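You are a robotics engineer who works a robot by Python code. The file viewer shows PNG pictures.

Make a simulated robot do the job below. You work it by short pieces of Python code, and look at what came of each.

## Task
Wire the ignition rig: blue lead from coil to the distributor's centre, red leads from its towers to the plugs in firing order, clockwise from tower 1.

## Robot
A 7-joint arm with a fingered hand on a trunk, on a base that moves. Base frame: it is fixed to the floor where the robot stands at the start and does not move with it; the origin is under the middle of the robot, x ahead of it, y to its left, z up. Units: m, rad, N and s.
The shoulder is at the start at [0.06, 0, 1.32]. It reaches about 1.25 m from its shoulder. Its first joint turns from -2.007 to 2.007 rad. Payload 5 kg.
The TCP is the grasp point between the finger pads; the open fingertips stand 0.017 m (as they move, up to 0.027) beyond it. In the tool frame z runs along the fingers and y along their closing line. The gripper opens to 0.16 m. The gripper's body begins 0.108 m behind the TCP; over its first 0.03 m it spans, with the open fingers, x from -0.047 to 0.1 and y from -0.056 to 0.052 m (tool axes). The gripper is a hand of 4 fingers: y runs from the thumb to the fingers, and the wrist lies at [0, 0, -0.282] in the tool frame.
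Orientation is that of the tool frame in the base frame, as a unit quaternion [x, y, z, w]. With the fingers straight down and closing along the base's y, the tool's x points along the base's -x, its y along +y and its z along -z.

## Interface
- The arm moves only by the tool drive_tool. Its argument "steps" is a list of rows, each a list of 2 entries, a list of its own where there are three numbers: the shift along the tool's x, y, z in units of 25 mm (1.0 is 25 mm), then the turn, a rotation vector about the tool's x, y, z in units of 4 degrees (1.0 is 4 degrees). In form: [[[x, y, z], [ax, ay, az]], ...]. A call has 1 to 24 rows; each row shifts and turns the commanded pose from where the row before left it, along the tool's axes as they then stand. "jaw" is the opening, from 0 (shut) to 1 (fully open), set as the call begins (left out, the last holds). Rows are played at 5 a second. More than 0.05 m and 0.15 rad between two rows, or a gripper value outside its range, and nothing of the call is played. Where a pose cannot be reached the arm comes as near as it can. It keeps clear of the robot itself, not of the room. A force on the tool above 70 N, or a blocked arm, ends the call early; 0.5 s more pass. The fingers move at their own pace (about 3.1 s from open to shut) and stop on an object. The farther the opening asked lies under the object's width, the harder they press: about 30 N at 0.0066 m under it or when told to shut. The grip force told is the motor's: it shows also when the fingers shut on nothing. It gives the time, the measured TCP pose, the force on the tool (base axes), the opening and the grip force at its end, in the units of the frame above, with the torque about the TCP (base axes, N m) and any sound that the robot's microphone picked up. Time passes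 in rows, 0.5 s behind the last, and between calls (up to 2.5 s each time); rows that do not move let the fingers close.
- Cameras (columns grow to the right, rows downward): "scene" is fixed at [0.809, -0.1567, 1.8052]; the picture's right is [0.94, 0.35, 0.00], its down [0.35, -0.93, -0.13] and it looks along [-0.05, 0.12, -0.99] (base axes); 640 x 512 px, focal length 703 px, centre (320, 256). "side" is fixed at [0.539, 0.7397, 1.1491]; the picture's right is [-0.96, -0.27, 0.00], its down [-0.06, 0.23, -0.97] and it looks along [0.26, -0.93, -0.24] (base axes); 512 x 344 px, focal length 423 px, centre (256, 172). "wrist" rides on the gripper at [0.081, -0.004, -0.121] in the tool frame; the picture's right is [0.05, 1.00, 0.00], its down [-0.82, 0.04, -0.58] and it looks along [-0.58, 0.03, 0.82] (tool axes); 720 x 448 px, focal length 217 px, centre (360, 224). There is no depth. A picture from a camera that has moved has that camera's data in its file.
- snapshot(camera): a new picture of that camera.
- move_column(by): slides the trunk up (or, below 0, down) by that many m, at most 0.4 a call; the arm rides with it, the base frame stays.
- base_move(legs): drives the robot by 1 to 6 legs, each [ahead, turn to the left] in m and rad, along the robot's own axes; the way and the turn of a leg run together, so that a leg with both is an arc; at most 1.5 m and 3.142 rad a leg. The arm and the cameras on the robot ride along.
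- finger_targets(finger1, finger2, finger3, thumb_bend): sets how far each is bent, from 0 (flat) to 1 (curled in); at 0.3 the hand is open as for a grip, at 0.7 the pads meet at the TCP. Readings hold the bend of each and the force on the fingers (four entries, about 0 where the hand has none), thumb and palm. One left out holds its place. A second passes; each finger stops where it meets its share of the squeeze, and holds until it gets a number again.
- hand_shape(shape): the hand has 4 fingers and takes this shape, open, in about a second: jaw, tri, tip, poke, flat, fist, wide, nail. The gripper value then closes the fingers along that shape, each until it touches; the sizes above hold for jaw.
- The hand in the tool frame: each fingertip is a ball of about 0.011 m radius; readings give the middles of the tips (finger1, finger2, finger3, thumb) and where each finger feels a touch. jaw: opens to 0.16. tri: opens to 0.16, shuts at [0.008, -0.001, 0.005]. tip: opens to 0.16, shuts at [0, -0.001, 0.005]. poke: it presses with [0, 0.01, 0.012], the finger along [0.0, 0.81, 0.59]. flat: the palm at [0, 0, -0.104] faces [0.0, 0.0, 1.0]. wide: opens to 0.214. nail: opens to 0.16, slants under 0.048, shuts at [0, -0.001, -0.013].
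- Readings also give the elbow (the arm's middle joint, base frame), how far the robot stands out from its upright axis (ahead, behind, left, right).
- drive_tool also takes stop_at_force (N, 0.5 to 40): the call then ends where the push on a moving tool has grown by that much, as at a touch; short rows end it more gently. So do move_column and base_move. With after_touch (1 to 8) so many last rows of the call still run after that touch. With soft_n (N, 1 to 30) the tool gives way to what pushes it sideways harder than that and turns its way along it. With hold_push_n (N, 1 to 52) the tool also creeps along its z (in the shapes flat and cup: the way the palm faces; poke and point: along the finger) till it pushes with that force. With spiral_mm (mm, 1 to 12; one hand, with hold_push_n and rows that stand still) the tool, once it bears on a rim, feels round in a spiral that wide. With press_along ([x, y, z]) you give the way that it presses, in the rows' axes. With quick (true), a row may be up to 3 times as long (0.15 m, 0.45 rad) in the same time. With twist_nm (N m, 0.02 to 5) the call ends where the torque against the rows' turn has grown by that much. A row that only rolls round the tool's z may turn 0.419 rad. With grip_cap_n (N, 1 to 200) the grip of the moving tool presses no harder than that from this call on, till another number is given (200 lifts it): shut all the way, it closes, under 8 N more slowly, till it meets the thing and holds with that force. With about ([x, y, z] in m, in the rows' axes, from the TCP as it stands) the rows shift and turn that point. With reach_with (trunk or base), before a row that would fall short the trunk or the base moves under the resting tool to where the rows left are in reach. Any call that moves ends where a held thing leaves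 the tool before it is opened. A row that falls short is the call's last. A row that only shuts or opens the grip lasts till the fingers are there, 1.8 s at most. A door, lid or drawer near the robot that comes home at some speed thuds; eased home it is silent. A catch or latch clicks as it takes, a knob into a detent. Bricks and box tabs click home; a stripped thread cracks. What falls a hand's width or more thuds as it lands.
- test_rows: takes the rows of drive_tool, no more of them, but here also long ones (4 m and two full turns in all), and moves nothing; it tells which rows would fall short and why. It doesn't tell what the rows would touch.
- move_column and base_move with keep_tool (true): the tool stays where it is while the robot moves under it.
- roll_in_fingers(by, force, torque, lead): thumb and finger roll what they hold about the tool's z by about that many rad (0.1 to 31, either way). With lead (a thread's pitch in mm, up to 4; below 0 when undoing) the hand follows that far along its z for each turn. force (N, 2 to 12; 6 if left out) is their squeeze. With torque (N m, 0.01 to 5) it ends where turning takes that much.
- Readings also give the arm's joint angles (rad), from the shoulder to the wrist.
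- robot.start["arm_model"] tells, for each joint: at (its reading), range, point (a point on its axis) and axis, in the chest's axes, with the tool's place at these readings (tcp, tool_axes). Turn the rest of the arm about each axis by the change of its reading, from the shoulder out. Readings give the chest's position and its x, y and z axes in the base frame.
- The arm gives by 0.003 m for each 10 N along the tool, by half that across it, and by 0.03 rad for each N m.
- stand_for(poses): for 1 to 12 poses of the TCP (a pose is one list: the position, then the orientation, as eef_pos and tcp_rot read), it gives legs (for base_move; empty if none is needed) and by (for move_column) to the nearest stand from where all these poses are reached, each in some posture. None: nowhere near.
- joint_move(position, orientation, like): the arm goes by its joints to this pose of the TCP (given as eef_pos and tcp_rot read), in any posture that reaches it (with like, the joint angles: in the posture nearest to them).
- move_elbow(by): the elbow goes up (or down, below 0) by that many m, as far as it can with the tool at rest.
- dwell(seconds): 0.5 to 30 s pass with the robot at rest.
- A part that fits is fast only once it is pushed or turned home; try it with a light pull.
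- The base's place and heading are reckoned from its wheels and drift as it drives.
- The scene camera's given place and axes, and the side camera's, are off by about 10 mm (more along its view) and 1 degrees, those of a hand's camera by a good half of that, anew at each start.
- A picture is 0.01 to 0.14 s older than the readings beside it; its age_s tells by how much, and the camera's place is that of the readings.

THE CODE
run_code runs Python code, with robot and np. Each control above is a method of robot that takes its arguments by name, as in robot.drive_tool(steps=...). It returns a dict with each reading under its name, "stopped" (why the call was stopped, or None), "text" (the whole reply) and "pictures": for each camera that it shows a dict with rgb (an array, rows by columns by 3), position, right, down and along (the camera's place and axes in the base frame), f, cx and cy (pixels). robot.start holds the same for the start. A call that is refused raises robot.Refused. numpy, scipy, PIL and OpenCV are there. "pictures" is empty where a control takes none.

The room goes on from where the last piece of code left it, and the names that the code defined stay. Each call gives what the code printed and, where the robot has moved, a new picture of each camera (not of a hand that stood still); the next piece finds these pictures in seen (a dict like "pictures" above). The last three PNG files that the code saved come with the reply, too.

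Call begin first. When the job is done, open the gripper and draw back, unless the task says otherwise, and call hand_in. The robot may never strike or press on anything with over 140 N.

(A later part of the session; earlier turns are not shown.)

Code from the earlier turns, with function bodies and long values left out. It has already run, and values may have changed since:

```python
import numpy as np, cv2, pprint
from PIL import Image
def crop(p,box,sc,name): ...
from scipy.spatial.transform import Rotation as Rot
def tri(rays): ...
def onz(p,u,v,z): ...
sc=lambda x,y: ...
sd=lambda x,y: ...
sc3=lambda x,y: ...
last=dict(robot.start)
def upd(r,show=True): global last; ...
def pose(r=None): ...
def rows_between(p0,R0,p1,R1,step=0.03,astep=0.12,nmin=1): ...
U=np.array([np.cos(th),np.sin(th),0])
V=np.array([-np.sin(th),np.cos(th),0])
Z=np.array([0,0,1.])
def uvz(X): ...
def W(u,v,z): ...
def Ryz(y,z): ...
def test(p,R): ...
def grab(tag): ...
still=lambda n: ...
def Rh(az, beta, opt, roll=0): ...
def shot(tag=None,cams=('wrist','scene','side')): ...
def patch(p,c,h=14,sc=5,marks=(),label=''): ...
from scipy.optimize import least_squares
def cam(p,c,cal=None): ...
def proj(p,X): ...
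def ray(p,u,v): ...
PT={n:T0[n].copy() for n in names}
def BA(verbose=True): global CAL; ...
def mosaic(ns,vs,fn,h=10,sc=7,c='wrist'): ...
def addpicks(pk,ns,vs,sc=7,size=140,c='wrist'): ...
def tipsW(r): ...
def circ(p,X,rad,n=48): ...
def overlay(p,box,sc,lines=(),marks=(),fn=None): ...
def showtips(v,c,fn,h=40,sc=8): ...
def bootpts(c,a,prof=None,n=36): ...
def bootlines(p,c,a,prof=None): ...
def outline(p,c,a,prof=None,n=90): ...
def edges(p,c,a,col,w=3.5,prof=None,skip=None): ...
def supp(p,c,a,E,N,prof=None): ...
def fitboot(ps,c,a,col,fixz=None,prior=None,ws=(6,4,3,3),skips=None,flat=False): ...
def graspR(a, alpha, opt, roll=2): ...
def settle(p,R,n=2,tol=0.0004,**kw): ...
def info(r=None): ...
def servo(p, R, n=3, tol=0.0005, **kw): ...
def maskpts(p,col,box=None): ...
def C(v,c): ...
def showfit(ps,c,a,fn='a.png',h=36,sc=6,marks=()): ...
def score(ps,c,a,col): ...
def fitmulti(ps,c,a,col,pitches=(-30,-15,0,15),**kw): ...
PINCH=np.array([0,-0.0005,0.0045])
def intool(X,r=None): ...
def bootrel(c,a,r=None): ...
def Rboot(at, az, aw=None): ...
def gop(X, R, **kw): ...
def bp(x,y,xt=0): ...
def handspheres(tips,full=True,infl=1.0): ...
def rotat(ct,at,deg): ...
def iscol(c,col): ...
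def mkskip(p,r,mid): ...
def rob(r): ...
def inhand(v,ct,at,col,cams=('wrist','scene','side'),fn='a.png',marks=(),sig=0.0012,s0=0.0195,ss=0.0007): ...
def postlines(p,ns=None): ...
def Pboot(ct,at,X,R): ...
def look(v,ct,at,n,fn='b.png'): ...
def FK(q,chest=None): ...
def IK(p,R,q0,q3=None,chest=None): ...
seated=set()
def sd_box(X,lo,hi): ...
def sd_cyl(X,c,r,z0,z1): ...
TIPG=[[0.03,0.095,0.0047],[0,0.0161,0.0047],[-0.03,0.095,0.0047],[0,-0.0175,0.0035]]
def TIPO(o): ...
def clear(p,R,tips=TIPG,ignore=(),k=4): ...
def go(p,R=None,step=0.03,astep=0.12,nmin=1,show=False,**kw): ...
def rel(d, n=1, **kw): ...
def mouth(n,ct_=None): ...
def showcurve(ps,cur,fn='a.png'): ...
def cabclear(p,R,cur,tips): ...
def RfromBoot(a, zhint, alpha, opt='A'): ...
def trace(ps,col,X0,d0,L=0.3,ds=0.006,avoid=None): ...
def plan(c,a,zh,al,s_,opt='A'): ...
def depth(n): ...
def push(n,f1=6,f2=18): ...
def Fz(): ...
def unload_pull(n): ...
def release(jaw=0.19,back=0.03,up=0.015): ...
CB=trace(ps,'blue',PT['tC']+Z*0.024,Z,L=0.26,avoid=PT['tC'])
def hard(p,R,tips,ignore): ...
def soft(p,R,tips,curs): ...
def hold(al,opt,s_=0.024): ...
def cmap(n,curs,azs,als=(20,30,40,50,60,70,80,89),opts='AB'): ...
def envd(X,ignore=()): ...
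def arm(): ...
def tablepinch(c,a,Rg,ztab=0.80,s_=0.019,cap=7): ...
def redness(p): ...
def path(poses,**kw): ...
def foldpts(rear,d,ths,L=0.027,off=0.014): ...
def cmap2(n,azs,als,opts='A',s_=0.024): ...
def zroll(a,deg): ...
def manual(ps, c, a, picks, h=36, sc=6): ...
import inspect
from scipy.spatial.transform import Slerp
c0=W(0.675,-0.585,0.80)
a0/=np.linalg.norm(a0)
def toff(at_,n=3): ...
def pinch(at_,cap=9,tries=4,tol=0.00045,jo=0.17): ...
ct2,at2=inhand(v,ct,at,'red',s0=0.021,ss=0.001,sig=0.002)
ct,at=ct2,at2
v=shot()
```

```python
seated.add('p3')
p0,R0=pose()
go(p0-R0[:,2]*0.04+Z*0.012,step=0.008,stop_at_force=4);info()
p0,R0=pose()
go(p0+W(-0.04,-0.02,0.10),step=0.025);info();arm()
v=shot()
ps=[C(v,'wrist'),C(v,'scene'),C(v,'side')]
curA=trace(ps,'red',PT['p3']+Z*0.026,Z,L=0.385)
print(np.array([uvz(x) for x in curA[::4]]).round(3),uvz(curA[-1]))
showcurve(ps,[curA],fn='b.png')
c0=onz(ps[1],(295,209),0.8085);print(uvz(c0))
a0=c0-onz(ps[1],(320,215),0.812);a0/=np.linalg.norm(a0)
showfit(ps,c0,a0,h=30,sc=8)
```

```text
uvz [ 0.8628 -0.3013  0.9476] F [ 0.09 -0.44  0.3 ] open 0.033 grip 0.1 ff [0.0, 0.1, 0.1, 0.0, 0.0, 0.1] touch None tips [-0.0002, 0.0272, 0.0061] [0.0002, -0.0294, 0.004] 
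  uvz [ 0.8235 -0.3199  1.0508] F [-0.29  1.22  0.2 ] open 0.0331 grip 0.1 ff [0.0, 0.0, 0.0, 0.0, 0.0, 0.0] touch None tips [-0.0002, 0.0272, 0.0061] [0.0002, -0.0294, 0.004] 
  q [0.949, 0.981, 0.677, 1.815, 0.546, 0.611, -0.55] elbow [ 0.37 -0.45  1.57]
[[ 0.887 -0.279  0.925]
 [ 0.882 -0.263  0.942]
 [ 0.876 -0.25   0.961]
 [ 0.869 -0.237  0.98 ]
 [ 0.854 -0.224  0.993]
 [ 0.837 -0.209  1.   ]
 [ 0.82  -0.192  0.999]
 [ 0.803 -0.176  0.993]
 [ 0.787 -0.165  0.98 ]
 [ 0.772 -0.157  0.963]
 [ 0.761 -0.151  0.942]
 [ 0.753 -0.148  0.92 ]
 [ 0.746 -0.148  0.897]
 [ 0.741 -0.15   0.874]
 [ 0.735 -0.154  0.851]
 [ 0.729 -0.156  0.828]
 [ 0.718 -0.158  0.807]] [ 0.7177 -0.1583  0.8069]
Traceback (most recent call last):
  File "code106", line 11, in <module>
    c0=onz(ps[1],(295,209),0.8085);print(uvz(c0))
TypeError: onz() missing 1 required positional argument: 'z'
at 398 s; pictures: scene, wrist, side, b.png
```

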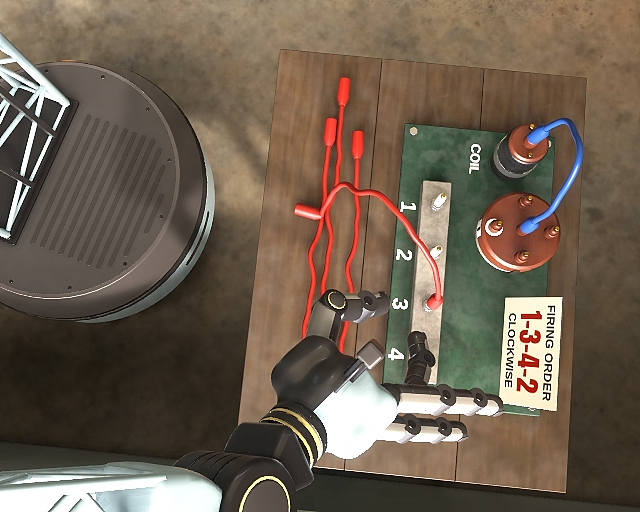

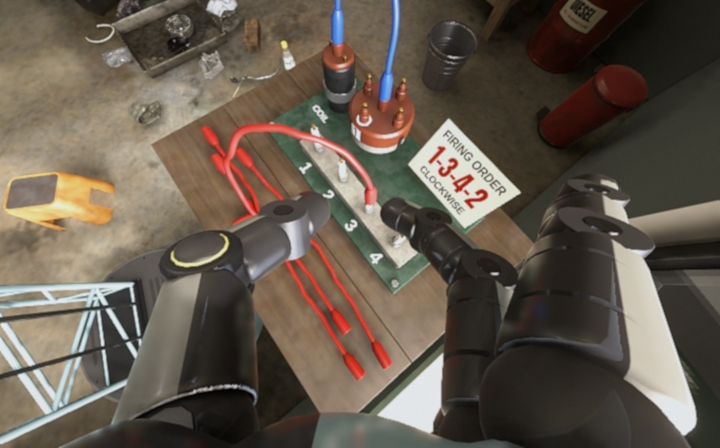

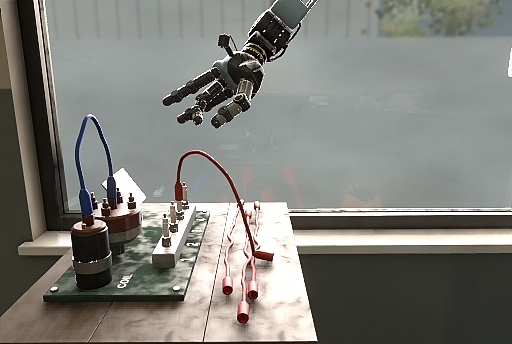

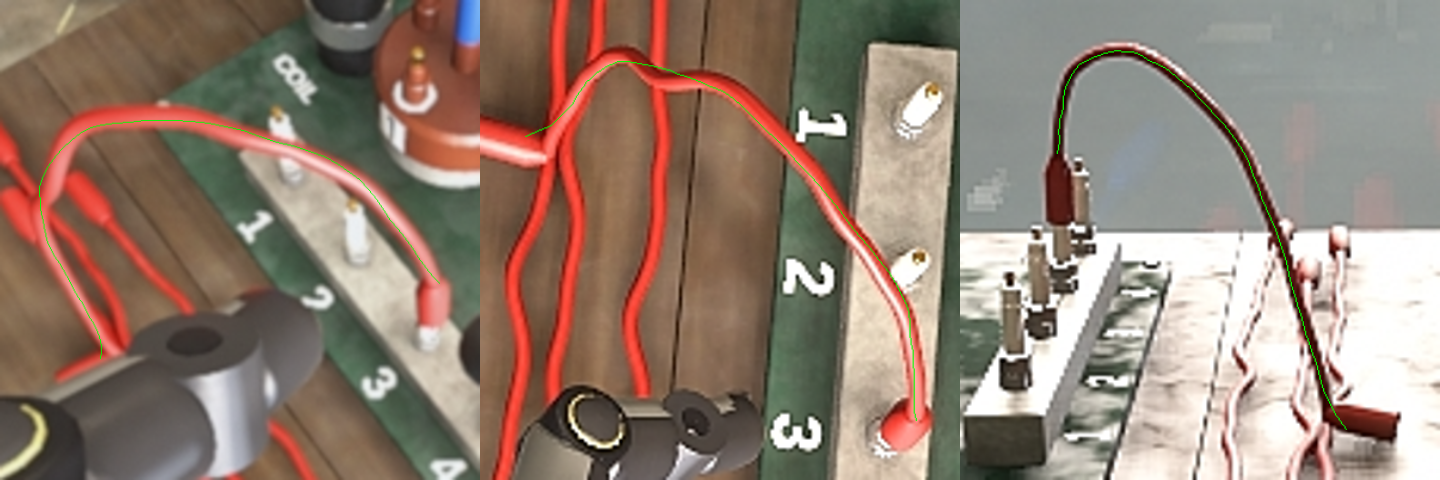

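```python
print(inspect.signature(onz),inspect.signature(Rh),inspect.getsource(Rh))
k=np.argmin(np.abs(curA[40:,2]-0.86))+40
Xc=curA[k];dc=curA[k+2]-curA[k-2];dc/=np.linalg.norm(dc);print(uvz(Xc),uvz(dc))
Rc=RfromBoot(dc,U,42,'A');print(uvz(Rc[:,2]),uvz(Rc[:,1]))
pc=Xc-Rc@PINCH
print(clear(pc,Rc,TIPO(0.03)),soft(pc,Rc,TIPO(0.03),[curA[:45]]))
P=[(W(0.70,-0.27,1.0),Rboot(hold(35,'A')[1],200)),(pc-Rc[:,2]*0.06+Z*0.02,Rc),(pc-Rc[:,2]*0.028,Rc)]
for p_,R_ in P:print(clear(p_,R_,TIPO(0.03)),soft(p_,R_,TIPO(0.03),[curA]))
print(test(*P[1]))
```

```text
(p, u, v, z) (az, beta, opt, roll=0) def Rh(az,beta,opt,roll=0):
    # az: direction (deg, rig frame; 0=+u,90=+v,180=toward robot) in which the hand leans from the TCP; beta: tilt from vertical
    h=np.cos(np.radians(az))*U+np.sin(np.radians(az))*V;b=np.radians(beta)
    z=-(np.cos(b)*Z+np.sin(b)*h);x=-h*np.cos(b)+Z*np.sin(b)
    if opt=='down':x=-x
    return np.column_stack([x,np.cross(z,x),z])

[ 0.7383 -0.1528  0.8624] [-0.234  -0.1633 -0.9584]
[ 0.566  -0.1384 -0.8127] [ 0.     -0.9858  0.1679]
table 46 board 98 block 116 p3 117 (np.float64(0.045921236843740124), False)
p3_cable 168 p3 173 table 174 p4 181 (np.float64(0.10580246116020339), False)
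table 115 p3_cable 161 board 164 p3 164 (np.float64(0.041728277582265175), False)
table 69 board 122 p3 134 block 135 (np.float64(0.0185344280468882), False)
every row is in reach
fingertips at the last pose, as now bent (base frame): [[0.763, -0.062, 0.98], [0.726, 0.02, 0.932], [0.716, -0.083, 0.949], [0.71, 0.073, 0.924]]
at 398 s; pictures: scene, wrist, side
```

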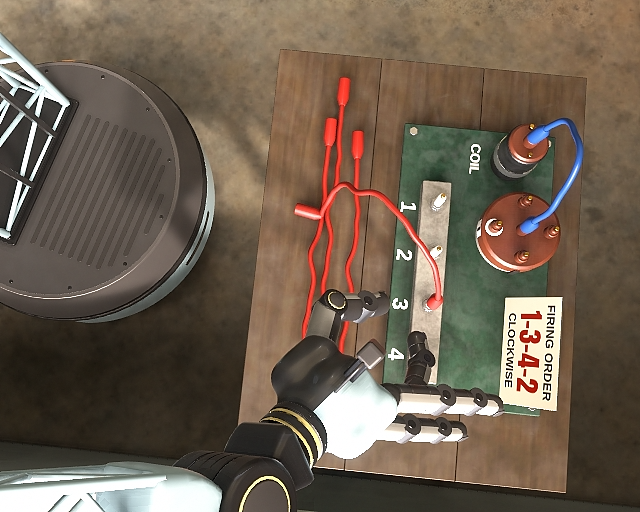

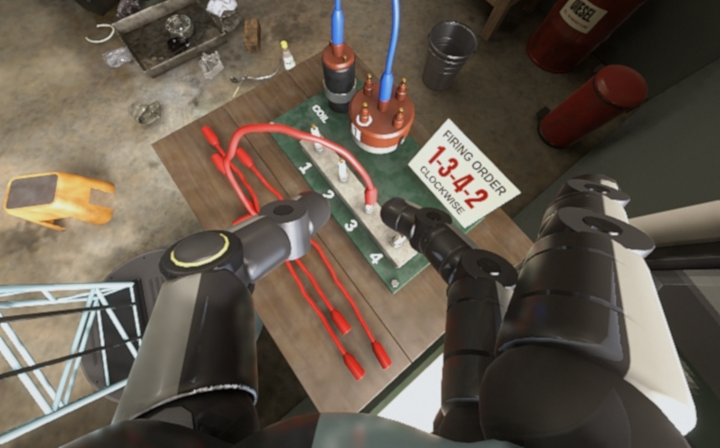

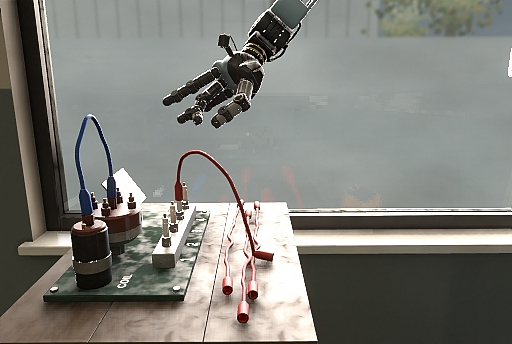

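```python
Rc=RfromBoot(dc,U,28,'A');pc=Xc-Rc@PINCH
P=[(W(0.70,-0.27,1.0),Rboot(hold(35,'A')[1],200)),(pc-Rc[:,2]*0.06+Z*0.02,Rc),(pc-Rc[:,2]*0.025,Rc)]
path(P,step=0.025,astep=0.1);info();arm()
v=shot()
ps=[C(v,'wrist'),C(v,'scene'),C(v,'side')]
c0=onz(ps[1],295,209,0.8085);print(uvz(c0))
a0=c0-onz(ps[1],320,215,0.814);a0/=np.linalg.norm(a0)
showfit(ps,c0,a0,h=30,sc=8)
out=[]
for p in ps:
    y=np.round(proj(p,Xc));h=60 if p is ps[0] else 30
    out.append(overlay(p,(y[0]-h,y[1]-h,y[0]+h,y[1]+h),240/h,[proj(p,curA[k-8:k+7])],[proj(p,Xc)]))
Image.fromarray(np.hstack(out)).save('b.png')
```

```text
uvz [ 0.7165 -0.151   0.8804] F [0.54 0.47 0.4 ] open 0.0331 grip 0.1 ff [0.0, 0.1, 0.0, 0.1, 0.1, 0.0] touch None tips [-0.0002, 0.0272, 0.0061] [0.0002, -0.0294, 0.004] 
  q [1.189, 1.873, 0.953, 2.445, 0.037, -1.267, -0.318] elbow [ 0.28 -0.51  1.15]
[ 0.6897 -0.1597  0.8085]
at 403 s; pictures: scene, wrist, side, a.png, b.png
```

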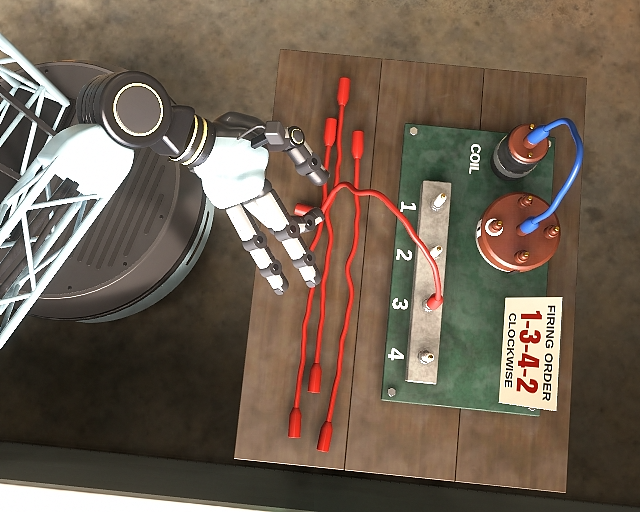

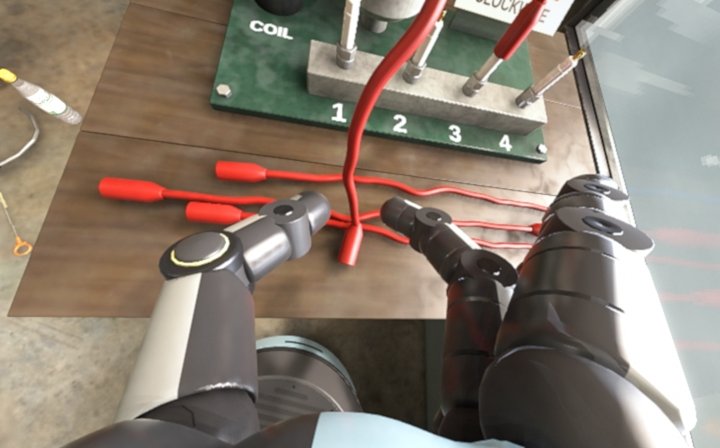

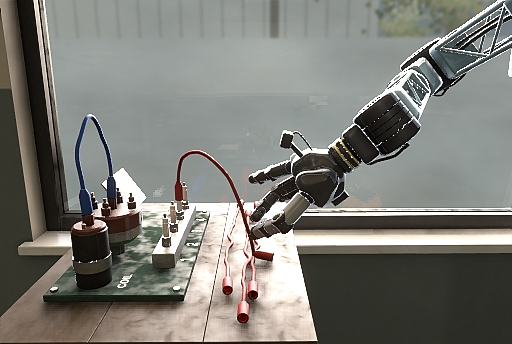

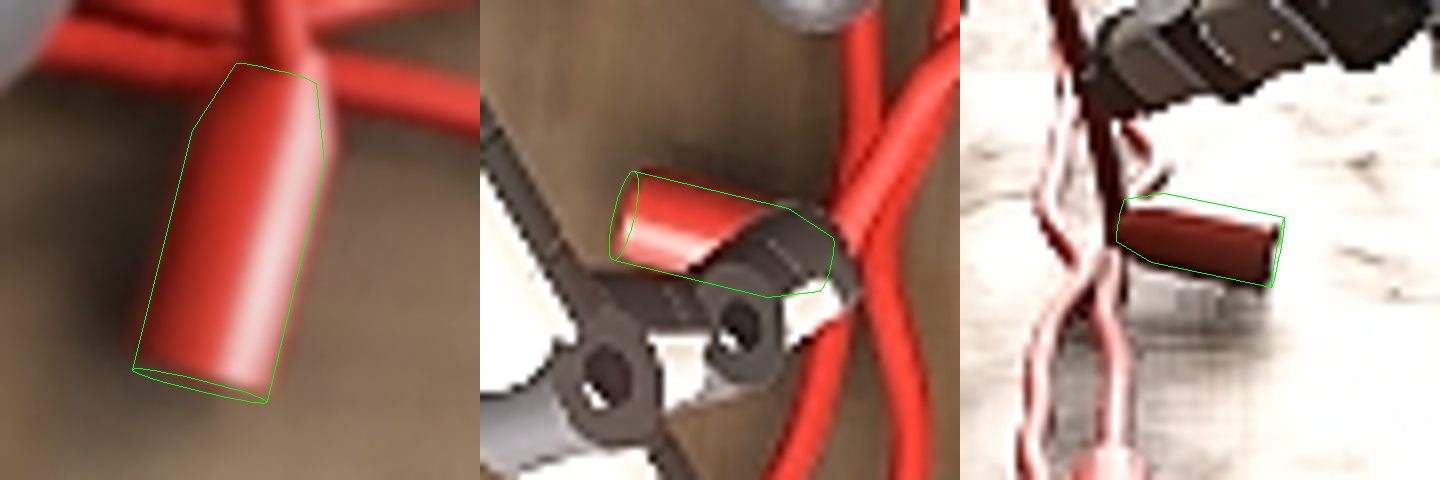

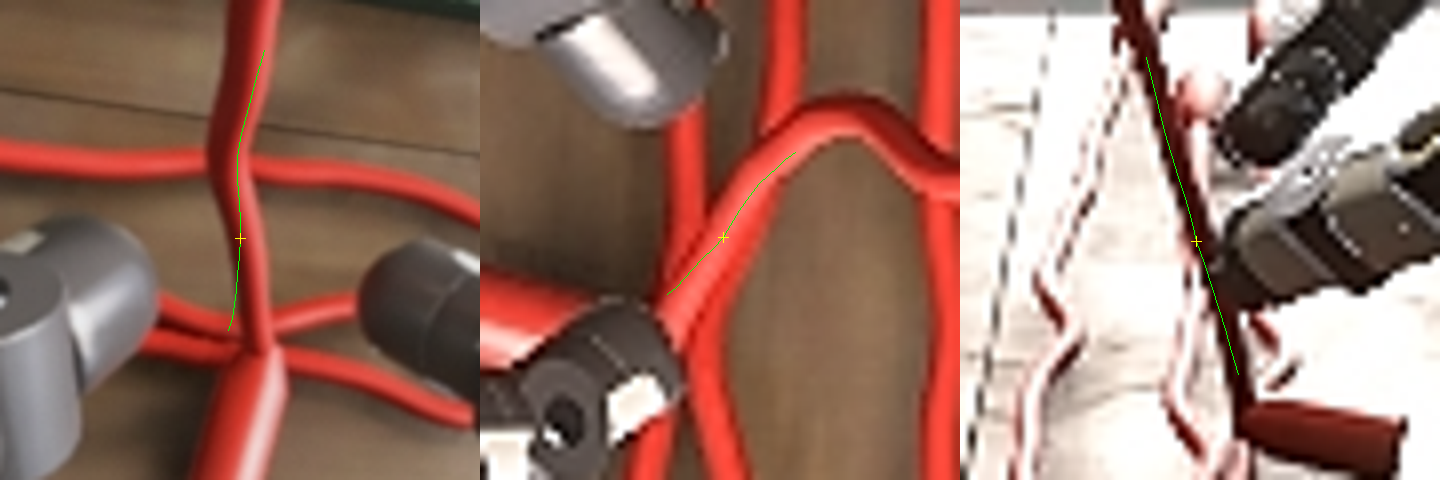

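```python
r=robot.move_column(by=0.15,keep_tool=True);upd(r,False);info();arm()
r=robot.move_elbow(by=0.25);upd(r,False);info();arm()
pc2=pc+W(0.001,-0.001,0)
go(pc2,Rc,step=0.006,jaw=0.15,stop_at_force=3);servo(pc2,Rc,n=1,tol=0.001);info()
upd(robot.drive_tool(steps=still(6),jaw=0.0,grip_cap_n=6),False);info()
toff(hold(28,'A')[1],1)
rel(W(-0.01,-0.005,0.045),5,stop_at_force=4);info()
v=shot()
```

```text
uvz [ 0.7175 -0.1515  0.8803] F [ 0.19 -1.19  0.  ] open 0.0331 grip 0.1 ff [0.0, 0.0, 0.0, 0.0, 0.1, 0.0] touch None tips [-0.0002, 0.0272, 0.0061] [0.0002, -0.0294, 0.004] 
  q [1.189, 1.883, 0.932, 2.426, 0.016, -1.253, -0.311] elbow [ 0.28 -0.51  1.16]
  uvz [ 0.7174 -0.1497  0.88  ] F [ 0.04 -0.22 -1.  ] open 0.0331 grip 0.1 ff [0.0, 0.0, 0.1, 0.0, 0.1, 0.0] touch None tips [-0.0002, 0.0272, 0.0061] [0.0002, -0.0294, 0.004] 
  q [0.661, 1.361, 0.592, 2.428, -0.026, -1.258, 0.52] elbow [ 0.51 -0.43  1.4 ]
  uvz [ 0.7357 -0.1548  0.8651] F [ 0.28 -0.49  0.1 ] open 0.0238 grip 0.0 ff [0.0, 0.1, 0.0, 0.1, 0.0, 0.0] touch None tips [0.0001, 0.0221, 0.0071] [0.0002, -0.0257, 0.0046] 
  uvz [ 0.7357 -0.1547  0.8652] F [-0.09  0.06  0.1 ] open 0.0 grip 5.9 ff [0.0, 0.0, 0.0, 0.0, 0.0, 0.1] touch None tips [0.0004, 0.01, 0.0072] [-0.0002, -0.015, 0.0045] 
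  no double touch None
  uvz [ 0.7259 -0.1602  0.9131] F [-0.55  0.25 -0.2 ] open 0.0 grip 5.5 ff [0.0, 0.0, 0.1, 0.0, 0.1, 0.0] touch None tips [0.0004, 0.01, 0.0072] [-0.0002, -0.015, 0.0045]
at 416 s; pictures: scene, wrist, side
```

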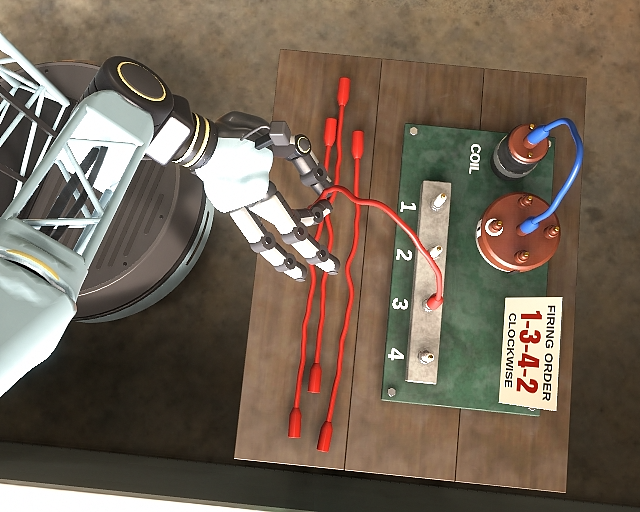

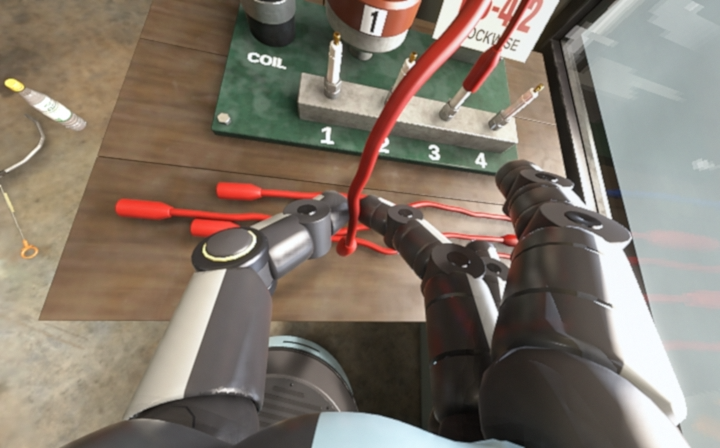

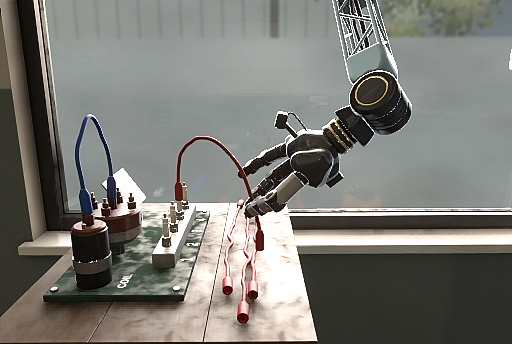

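```python
print(last['chest position'],last['trunk travel left (down, up)'] if 'trunk travel left (down, up)' in last else [k for k in last])
r=robot.move_column(by=0.12,keep_tool=True);upd(r,False);print(r['stopped'],r['text'][-300:]);info();arm()
```

```text
[0.1408, -0.0004, 1.3342] [-0.689, 0.301]
None .131, -1.237, 0.529]
elbow: [0.613, -0.2863, 1.4433]
trunk travel left (down, up): [-0.809, 0.181]
robot x, y, heading: [0.14, 0.0009, -0.003]
stands out: [0.664, 0.31, 0.35, 0.377]
chest position: [0.1404, 0.0012, 1.4512]
chest axes: [[1.0, 0.0003, -0.0001], [-0.0003, 1.0, 0.0], [0.0001, 0.0, 1.0]]
  uvz [ 0.7264 -0.1613  0.911 ] F [-0.14  0.25 -1.  ] open 0.0 grip 5.6 ff [0.1, 0.0, 0.0, 0.1, 0.0, 0.0] touch None tips [0.0004, 0.01, 0.0072] [-0.0002, -0.015, 0.0045] 
  q [0.648, 1.517, 0.513, 2.267, -0.131, -1.237, 0.529] elbow [ 0.52 -0.44  1.44]
at 419 s; pictures: scene, wrist, side
```

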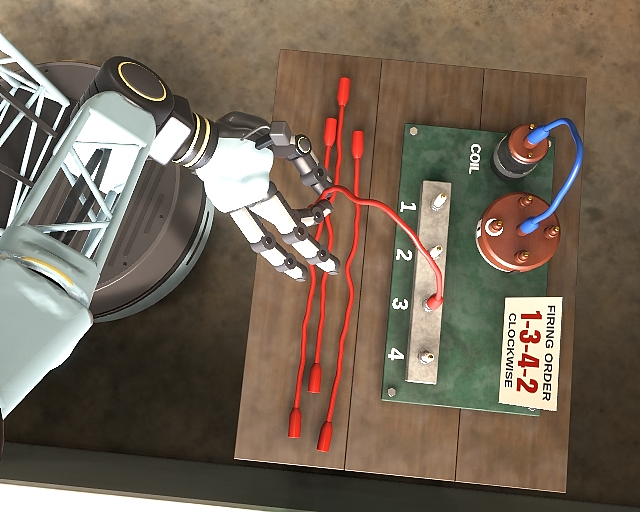

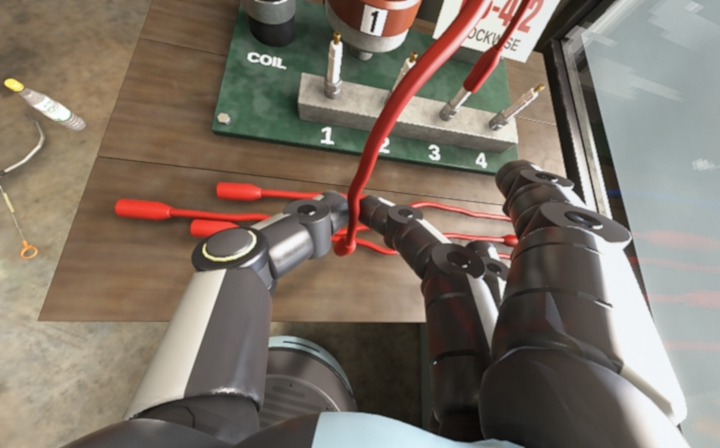

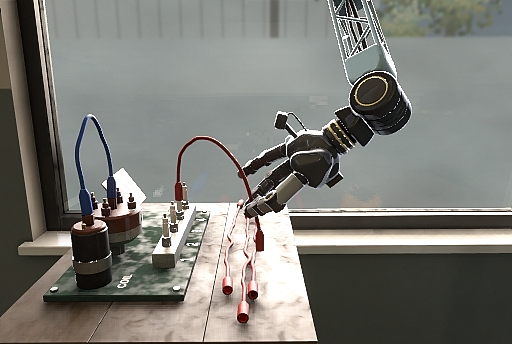

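```python
Rw=Rh(178,40,'up');print(uvz(Rw[:,0]),uvz(Rc[:,0]),np.degrees(Rot.from_matrix(Rc.T@Rw).magnitude()))
p0,R0=pose()
if np.degrees(Rot.from_matrix(Rc.T@Rw).magnitude())>60: Rw=Rh(178,40,'down')
sl=Slerp([0,1],Rot.from_matrix([R0,Rw]))
path([(W(0.665,-0.21,0.915),sl(0.5).as_matrix())],step=0.012,stop_at_force=3);info()
path([(W(0.615,-0.25,0.875),Rw),(W(0.605,-0.255,0.84),Rw)],step=0.008,stop_at_force=2.5);info();arm()
v=shot()
```

```text
[ 0.7656 -0.0267  0.6428] [0.663  0.1257 0.738 ] 13.108767473485488
  uvz [ 0.664  -0.2086  0.9144] F [0.11 0.39 0.  ] open 0.0 grip 6.1 ff [0.0, 0.0, 0.1, 0.1, 0.0, 0.0] touch None tips [0.0004, 0.01, 0.0072] [-0.0002, -0.015, 0.0045] 
  uvz [ 0.606  -0.2565  0.8409] F [0.6  0.67 0.9 ] open 0.0 grip 5.6 ff [0.0, 0.0, 0.0, 0.1, 0.0, 0.0] touch None tips [0.0004, 0.01, 0.0072] [-0.0002, -0.015, 0.0045] 
  q [0.927, 1.518, 0.335, 2.239, -0.384, -0.934, 0.667] elbow [ 0.39 -0.51  1.44]
at 433 s; pictures: scene, wrist, side
```

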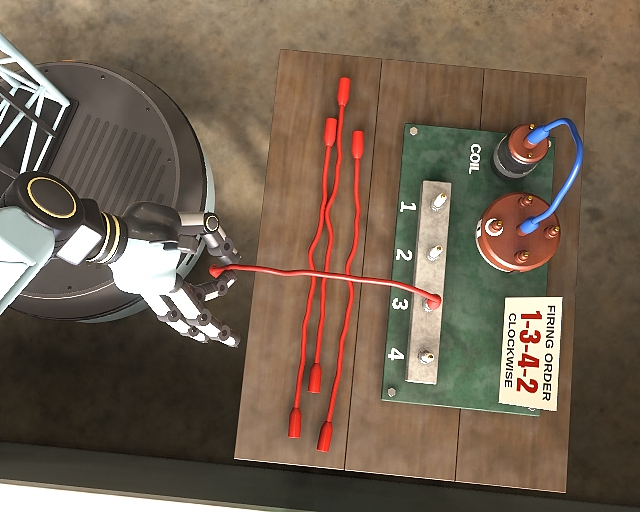

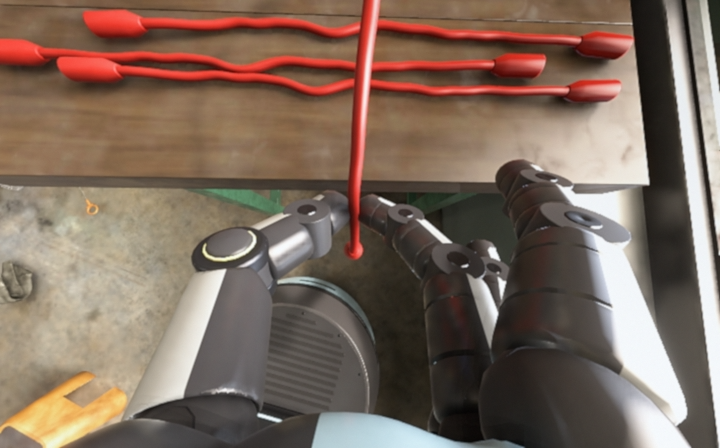

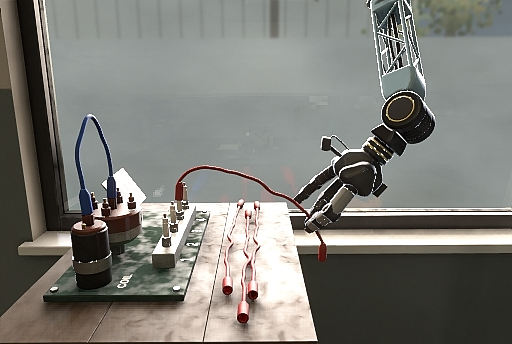

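```python
rel(W(0.0,0,-0.022),4,stop_at_force=2.5);info()
upd(robot.drive_tool(steps=still(6),jaw=0.22),False);info()
p0,R0=pose()
rel(-R0[:,2]*0.035,4);info()
r=robot.dwell(seconds=1.0);upd(r,False)
v=shot()
```

```text
uvz [ 0.6056 -0.2562  0.8187] F [ 1.15 -0.73 -0.2 ] open 0.0 grip 6.4 ff [0.0, 0.0, 0.0, 0.0, 0.1, 0.1] touch None tips [0.0004, 0.01, 0.0072] [-0.0002, -0.015, 0.0045] 
  uvz [ 0.6056 -0.2561  0.8189] F [ 0.15 -0.04  0.08] open 0.0362 grip 0.0 ff [0.0, 0.0, 0.0, 0.0, 0.0, 0.0] touch None tips [0.0002, 0.0277, 0.0061] [-0.0003, -0.0297, 0.0045] 
  uvz [ 0.5815 -0.2527  0.8462] F [-0.19  0.05  0.3 ] open 0.0362 grip 0.1 ff [0.0, 0.0, 0.1, 0.0, 0.1, 0.0] touch None tips [0.0002, 0.0277, 0.0061] [-0.0003, -0.0297, 0.0045]
at 440 s; pictures: scene, wrist, side
```

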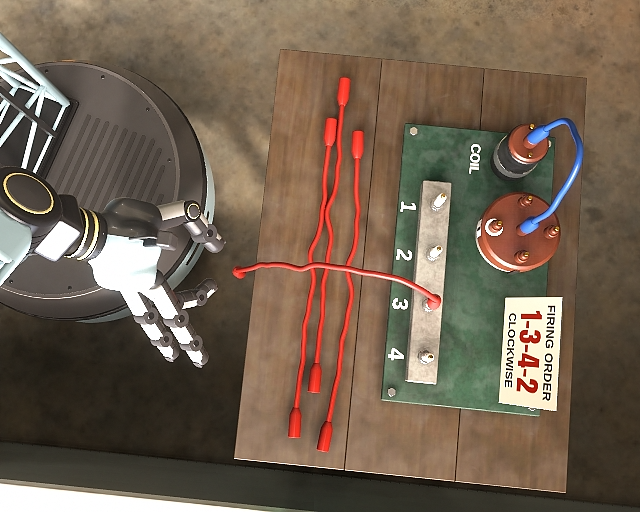

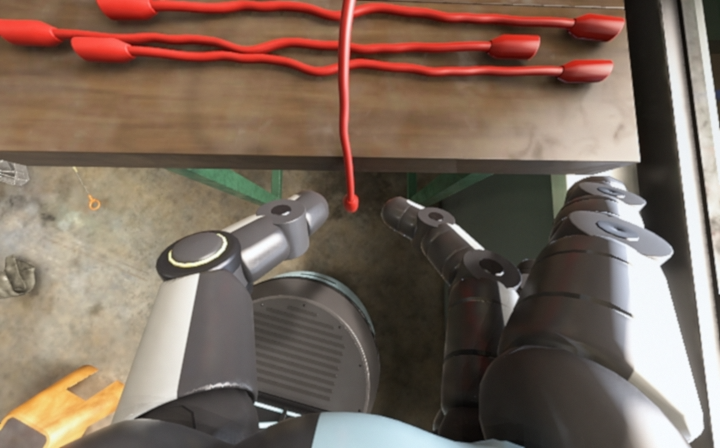

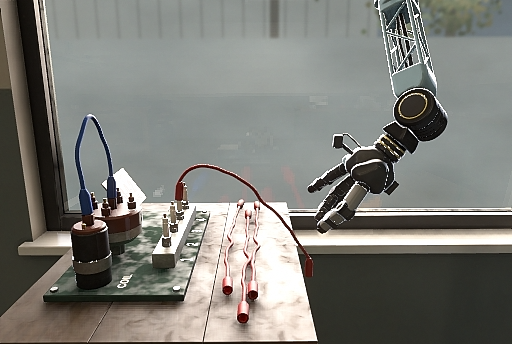

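```python
ps=[C(v,'wrist'),C(v,'scene'),C(v,'side')]
def tri3(ps,uvs):
    o=least_squares(lambda X:np.concatenate([(proj(p,X)-np.array(q))*np.linalg.norm(X-p['position'])/p['f']*1e3 for p,q in zip(ps,uvs) if q is not None]),W(0.8,-0.2,0.85));print('  tri res mm',o.fun.round(1));return o.x
m=tri3(ps,[(351.5,204),(237.5,273.5),(309,267)]);print(uvz(m))
c1=m-Z*0.019;a1=-Z
c1,a1,Es,res=fitboot(ps,c1,a1,'red',ws=(4,3,3));print(uvz(c1),uvz(a1),res)
showfit(ps,c1,a1,h=20,sc=12)
```

```text
(rays)
  tri res mm [ 1.9 -0.8  0.6 -1.6  1.2  0.3]
[ 0.6099 -0.2525  0.7405]
[ 0.6108 -0.2512  0.7211] [-0.0242  0.034  -0.9991] [0.64, 0.09, 0.26]
at 440 s; pictures: a.png
```

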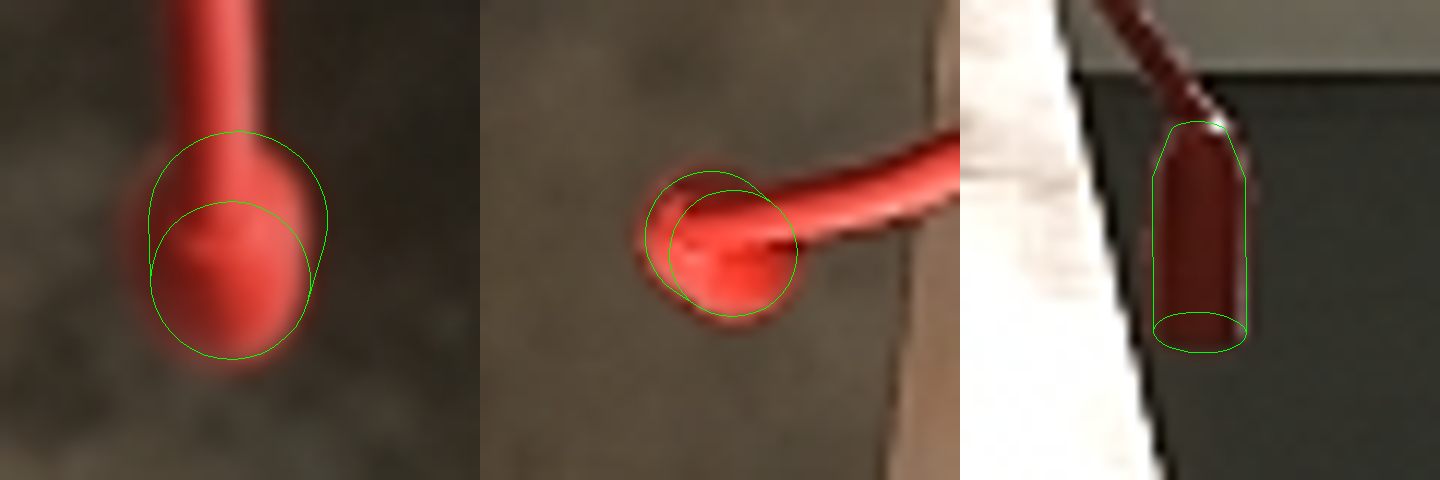

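```python
def cmap3(n,curs,azs,als,opts='A',s_=0.023):
    for opt in opts:
        print(n,opt,'   alpha',als)
        for az in azs:
            row=''
            for al in als:
                ctt,att=hold(al,opt,s_);R1=Rboot(att,az);p1=Pboot(ctt,att,PT[n]-Z*0.015,R1)
                h=min(hard(p1,R1,TIPG,[n]),hard(p1,R1,TIPO(0.022),[n]));s2,thr=soft(p1,R1,TIPG,curs)
                row+=' %3.0f %-4s%4.0f%s|'%(h[0]*1e3,h[1][:4],s2*1e3,'T' if thr else ' ')
            print('%4d'%az,row)
cmap3('tN',[CB],range(100,185,8),(40,50,60,70,80,88),'AB')
print(np.array([uvz(x) for x in CB[::3]]).round(3))
```

```text
tN A    alpha (40, 50, 60, 70, 80, 88)
 100    4 p1    -0T|   8 p1    -9T|  12 p1   -18 |  17 p1   -22 |  18 tC   -21 |  18 t1   -20 |
 108    6 p1    -7T|   8 p1   -10T|  12 p1   -16 |  16 t1   -21 |  15 t1   -20 |  14 t1   -20 |
 116    5 coil -13T|  13 t1   -16T|  13 t1   -17T|  12 t1   -19 |  12 t1   -19 |  11 t1   -19 |
 124   -1 coil -15 |  10 coil -14 |  10 t1   -12 |  10 t1   -16 |   9 t1   -19 |   9 t1   -19 |
 132   -6 coil -11 |   4 coil  -9 |   7 t1    -8 |   8 t1   -17 |   8 t1   -20 |   7 tC   -19 |
 140  -10 coil  -6 |  -1 coil  -5 |   5 tC    -3 |   5 tC   -16 |   4 tC   -20 |   3 tC   -19 |
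 148  -10 coil  -1 |  -4 coil  -3 |   2 tC    -1 |   1 tC   -12 |   0 tC   -21 |  -1 tC   -19 |
 156   -5 coil   6 |  -3 coil   2 |  -2 tC    -2 |  -3 tC    -8 |  -4 tC   -22 |  -6 tC   -19 |
 164   -5 tC    11 |  -5 tC     6 |  -6 tC    -2 |  -7 tC    -3 |  -9 tC   -20 | -11 tC   -21 |
 172   -9 tC     7 |  -9 tC     5 | -11 tC    -3 | -12 tC    -1 | -14 tC   -20 | -16 tC   -19 |
 180  -13 tC     4 | -14 tC     1 | -15 tC    -3 | -17 tC    -6 | -19 tC   -19 | -20 tC   -18 |
tN B    alpha (40, 50, 60, 70, 80, 88)
 100   15 coil   0T|  17 tC    -9T|  17 tC   -18 |  17 tC   -22 |  17 tC   -20 |  16 tC   -20 |
 108    7 coil  -6T|  14 coil  -7T|  15 tC   -14 |  14 tC   -19 |  14 tC   -18 |  14 tC   -18 |
 116    1 coil -12T|   6 coil -14T|  12 tC   -14T|  12 tC   -17 |  12 tC   -17 |  11 tC   -18 |
 124   -3 coil -14 |  -1 coil -13 |   7 coil -12T|  10 tC   -18 |   9 tC   -18 |   8 tC   -18 |
 132   -5 coil -15 |  -6 coil -11 |  -0 coil -10 |   6 tC   -19 |   6 tC   -21 |   5 tC   -21 |
 140   -6 coil -14 |  -7 coil -10 |  -7 coil  -8 |  -2 coil -16 |   3 tC   -21 |   0 tC   -20 |
 148   -6 coil -13 |  -7 coil  -9 |  -9 coil  -7 |  -8 coil -12 |  -4 coil -21 |  -4 tC   -19 |
 156   -7 coil -14 |  -4 coil -11 |  -6 coil  -7 |  -9 coil  -7 |  -9 coil -20 |  -8 tC   -20 |
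 164  -12 stud -13 | -10 stud -12 |  -9 stud  -9 |  -8 tC    -7 | -10 tC   -20 | -13 tC   -21 |
 172   -8 tC    -9 |  -9 tC   -13 | -10 tC   -13 | -12 tC    -7 | -15 tC   -20 | -16 tC   -20 |
 180  -11 tC    -4 | -13 tC    -8 | -14 tC   -12 | -17 tC   -12 | -18 tC   -20 | -19 tC   -19 |
[[ 0.991 -0.175  0.961]
 [ 0.989 -0.176  0.979]
 [ 0.989 -0.175  0.997]
 [ 0.991 -0.171  1.014]
 [ 0.992 -0.164  1.03 ]
 [ 0.994 -0.156  1.047]
 [ 0.997 -0.149  1.063]
 [ 1.    -0.135  1.073]
 [ 1.004 -0.118  1.071]
 [ 1.003 -0.102  1.062]
 [ 1.    -0.089  1.051]
 [ 1.    -0.079  1.036]
 [ 1.    -0.07   1.02 ]
 [ 0.998 -0.065  1.003]
 [ 0.996 -0.061  0.986]]
at 440 s; pictures: none, as the robot has not moved
```

```python
c1=W(0.6105,-0.252,0.7213);a1=-Z
ctg,atg=hold(61,'A',0.023);ctg=ctg+[0,0.0018,0]
Rg=Rboot(atg,180);pg=Pboot(ctg,atg,c1,Rg)
print(uvz(pg),clear(pg,Rg,TIPO(0.03)),'|',clear(pg,Rg,TIPG))
R1=Rboot(atg,136);p1=Pboot(ctg,atg,PT['tN'],R1)
q,e,J=IK(p1,R1,np.array([0.3,1.0,0.3,1.8,0,0,0.]));print(q.round(2),e)
go(pg+W(-0.03,0,0.045),Rg,step=0.015,jaw=0.19);info()
go(pg+W(-0.017,0,0.012),Rg,step=0.008,stop_at_force=3);info();arm()
v2=shot()
ps=[C(v2,'wrist'),C(v2,'scene'),C(v2,'side')]
showfit(ps,c1,a1,h=24,sc=10)
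```

```text
[ 0.6083 -0.2507  0.7482] table 6 board 202 block 225 p3 234 | table -4 board 195 block 222 p3 234
[ 0.12  1.28  0.57  1.57  1.31 -0.77  0.55] 1.1651489794455592e-07
  uvz [ 0.5798 -0.252   0.7922] F [ 0.16 -0.56 -0.3 ] open 0.0314 grip 0.0 ff [0.0, 0.0, 0.0, 0.0, 0.0, 0.0] touch None tips [0.0002, 0.0263, 0.0061] [0.0003, -0.0282, 0.0036] 
  uvz [ 0.5908 -0.2507  0.7615] F [-0.05 -0.19  0.  ] open 0.0319 grip 0.0 ff [0.0, 0.0, 0.0, 0.0, 0.0, 0.1] touch None tips [0.0002, 0.0263, 0.0061] [0.0003, -0.0282, 0.0036] 
  q [0.794, 1.576, 0.291, 2.107, -0.211, -0.798, 0.646] elbow [ 0.45 -0.48  1.41]
at 444 s; pictures: scene, wrist, side, a.png
```

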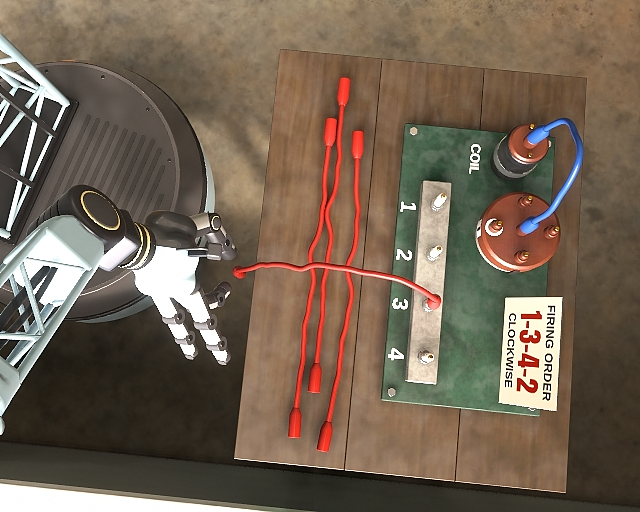

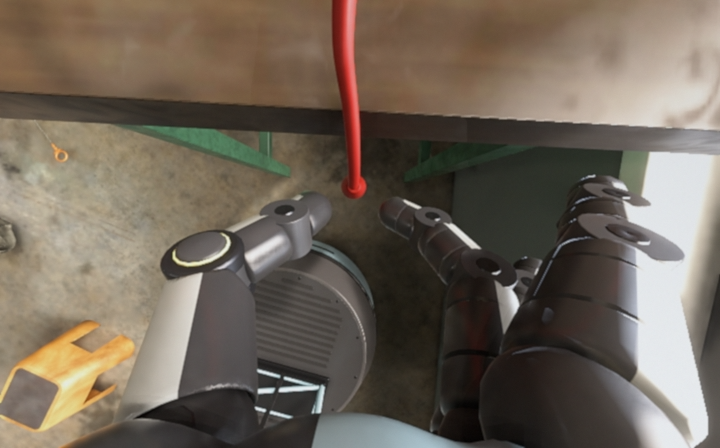

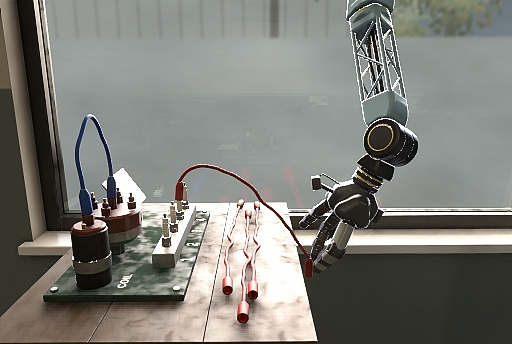

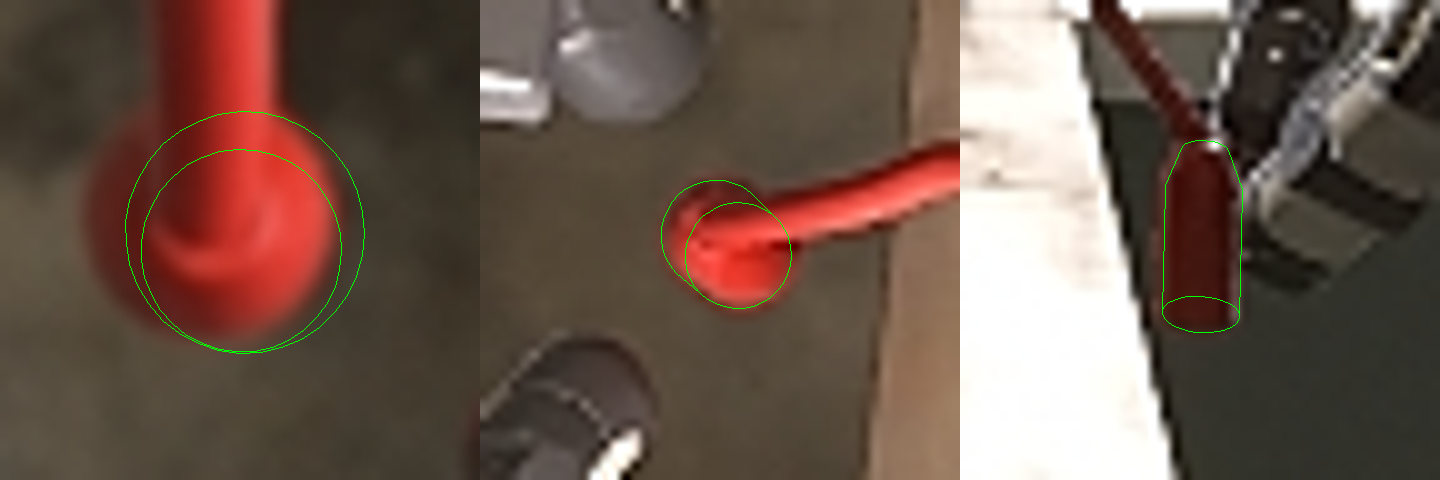

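```python
c1=W(0.6115,-0.2497,0.7213)
Rg=Rboot(atg,163);pg=Pboot(ctg,atg,c1,Rg)
print(uvz(pg),clear(pg,Rg,TIPO(0.03)),'|',clear(pg,Rg,TIPG))
hd=np.cos(np.radians(163))*U+np.sin(np.radians(163))*V
go(pg+hd*0.017+Z*0.005,Rg,step=0.008,astep=0.07);go(pg,Rg,step=0.005);servo(pg,Rg,n=1,tol=0.001);info()
v=shot(cams=('wrist','side'))
p0,R0=pose(v['r'])
showfit([C(v,'wrist'),C(v,'side')],p0+R0@ctg,R0@atg,h=30,sc=10)
```

```text
[ 0.6098 -0.2478  0.7482] table 13 board 207 block 223 p3 233 | table 15 board 207 block 223 p3 233
  uvz [ 0.6104 -0.2491  0.7488] F [-0.25 -0.14  0.1 ] open 0.0319 grip 0.0 ff [0.0, 0.0, 0.1, 0.1, 0.0, 0.1] touch None tips [0.0002, 0.0263, 0.0061] [0.0003, -0.0282, 0.0036]
at 447 s; pictures: scene, wrist, side, a.png
```

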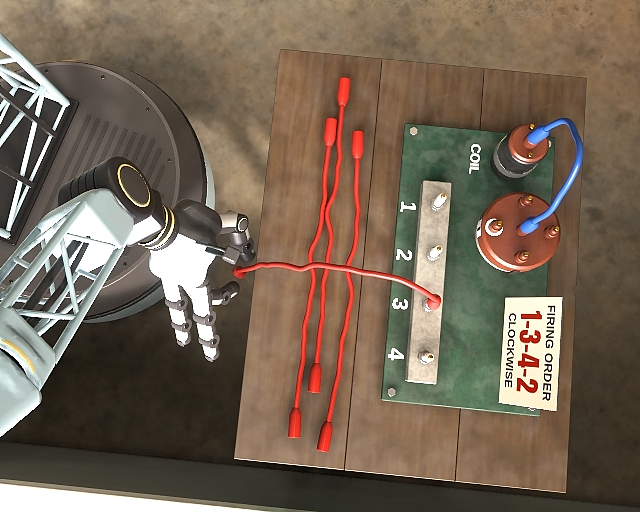

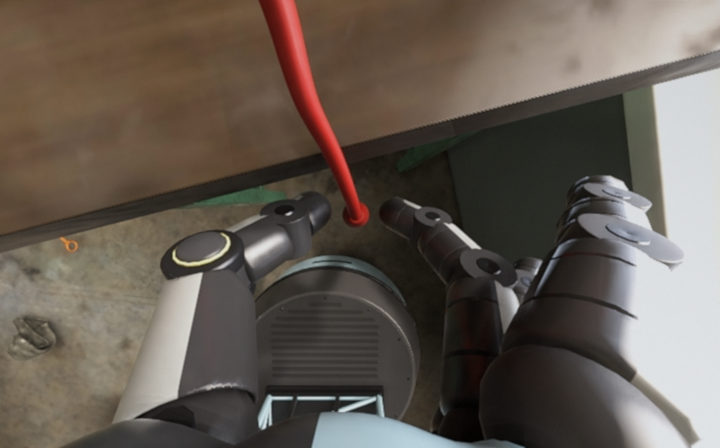

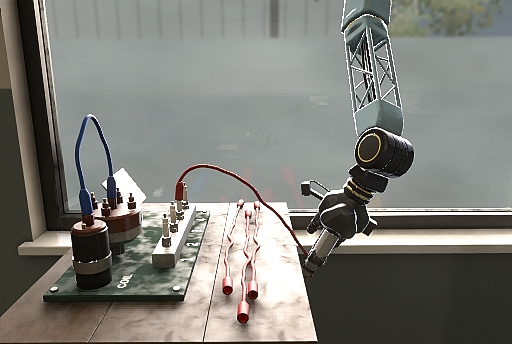

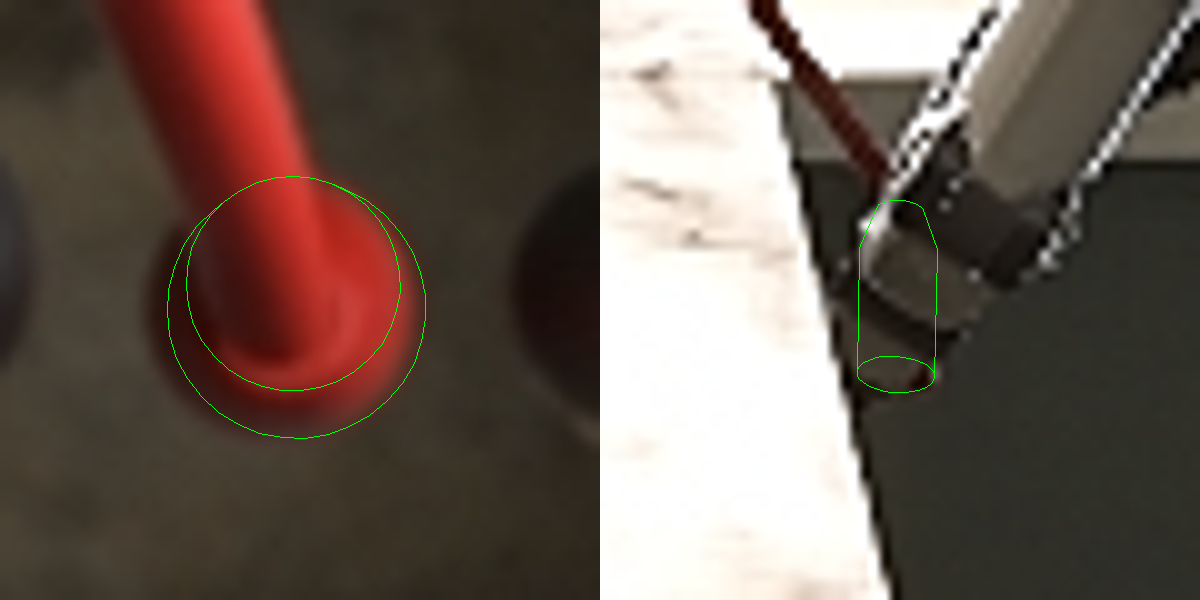

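```python
ok=pinch(atg,cap=9);print(ok);info()
v=shot(cams=('wrist','side'))
p0,R0=pose(v['r'])
showfit([C(v,'wrist'),C(v,'side')],p0+R0@ctg,R0@atg,h=30,sc=10)
```

```text
touch mid [-0.1  1.   4.3] outward -0.23 / -0.31  along -0.24 / -0.59 mm N 7.5 open 0.0137 t 450.7
True
  uvz [ 0.6102 -0.249   0.7488] F [-0.18 -0.19  0.14] open 0.0137 grip 8.8 ff [0.1, 7.5, 0.0, 0.1, 7.6, 0.0] touch [None, [0.0, 0.0089, 0.0041], None, [-0.0005, -0.0073, 0.0043]] tips [-0.0002, 0.0169, 0.0059] [0.0, -0.018, 0.004]
at 451 s; pictures: scene, wrist, side, a.png
```

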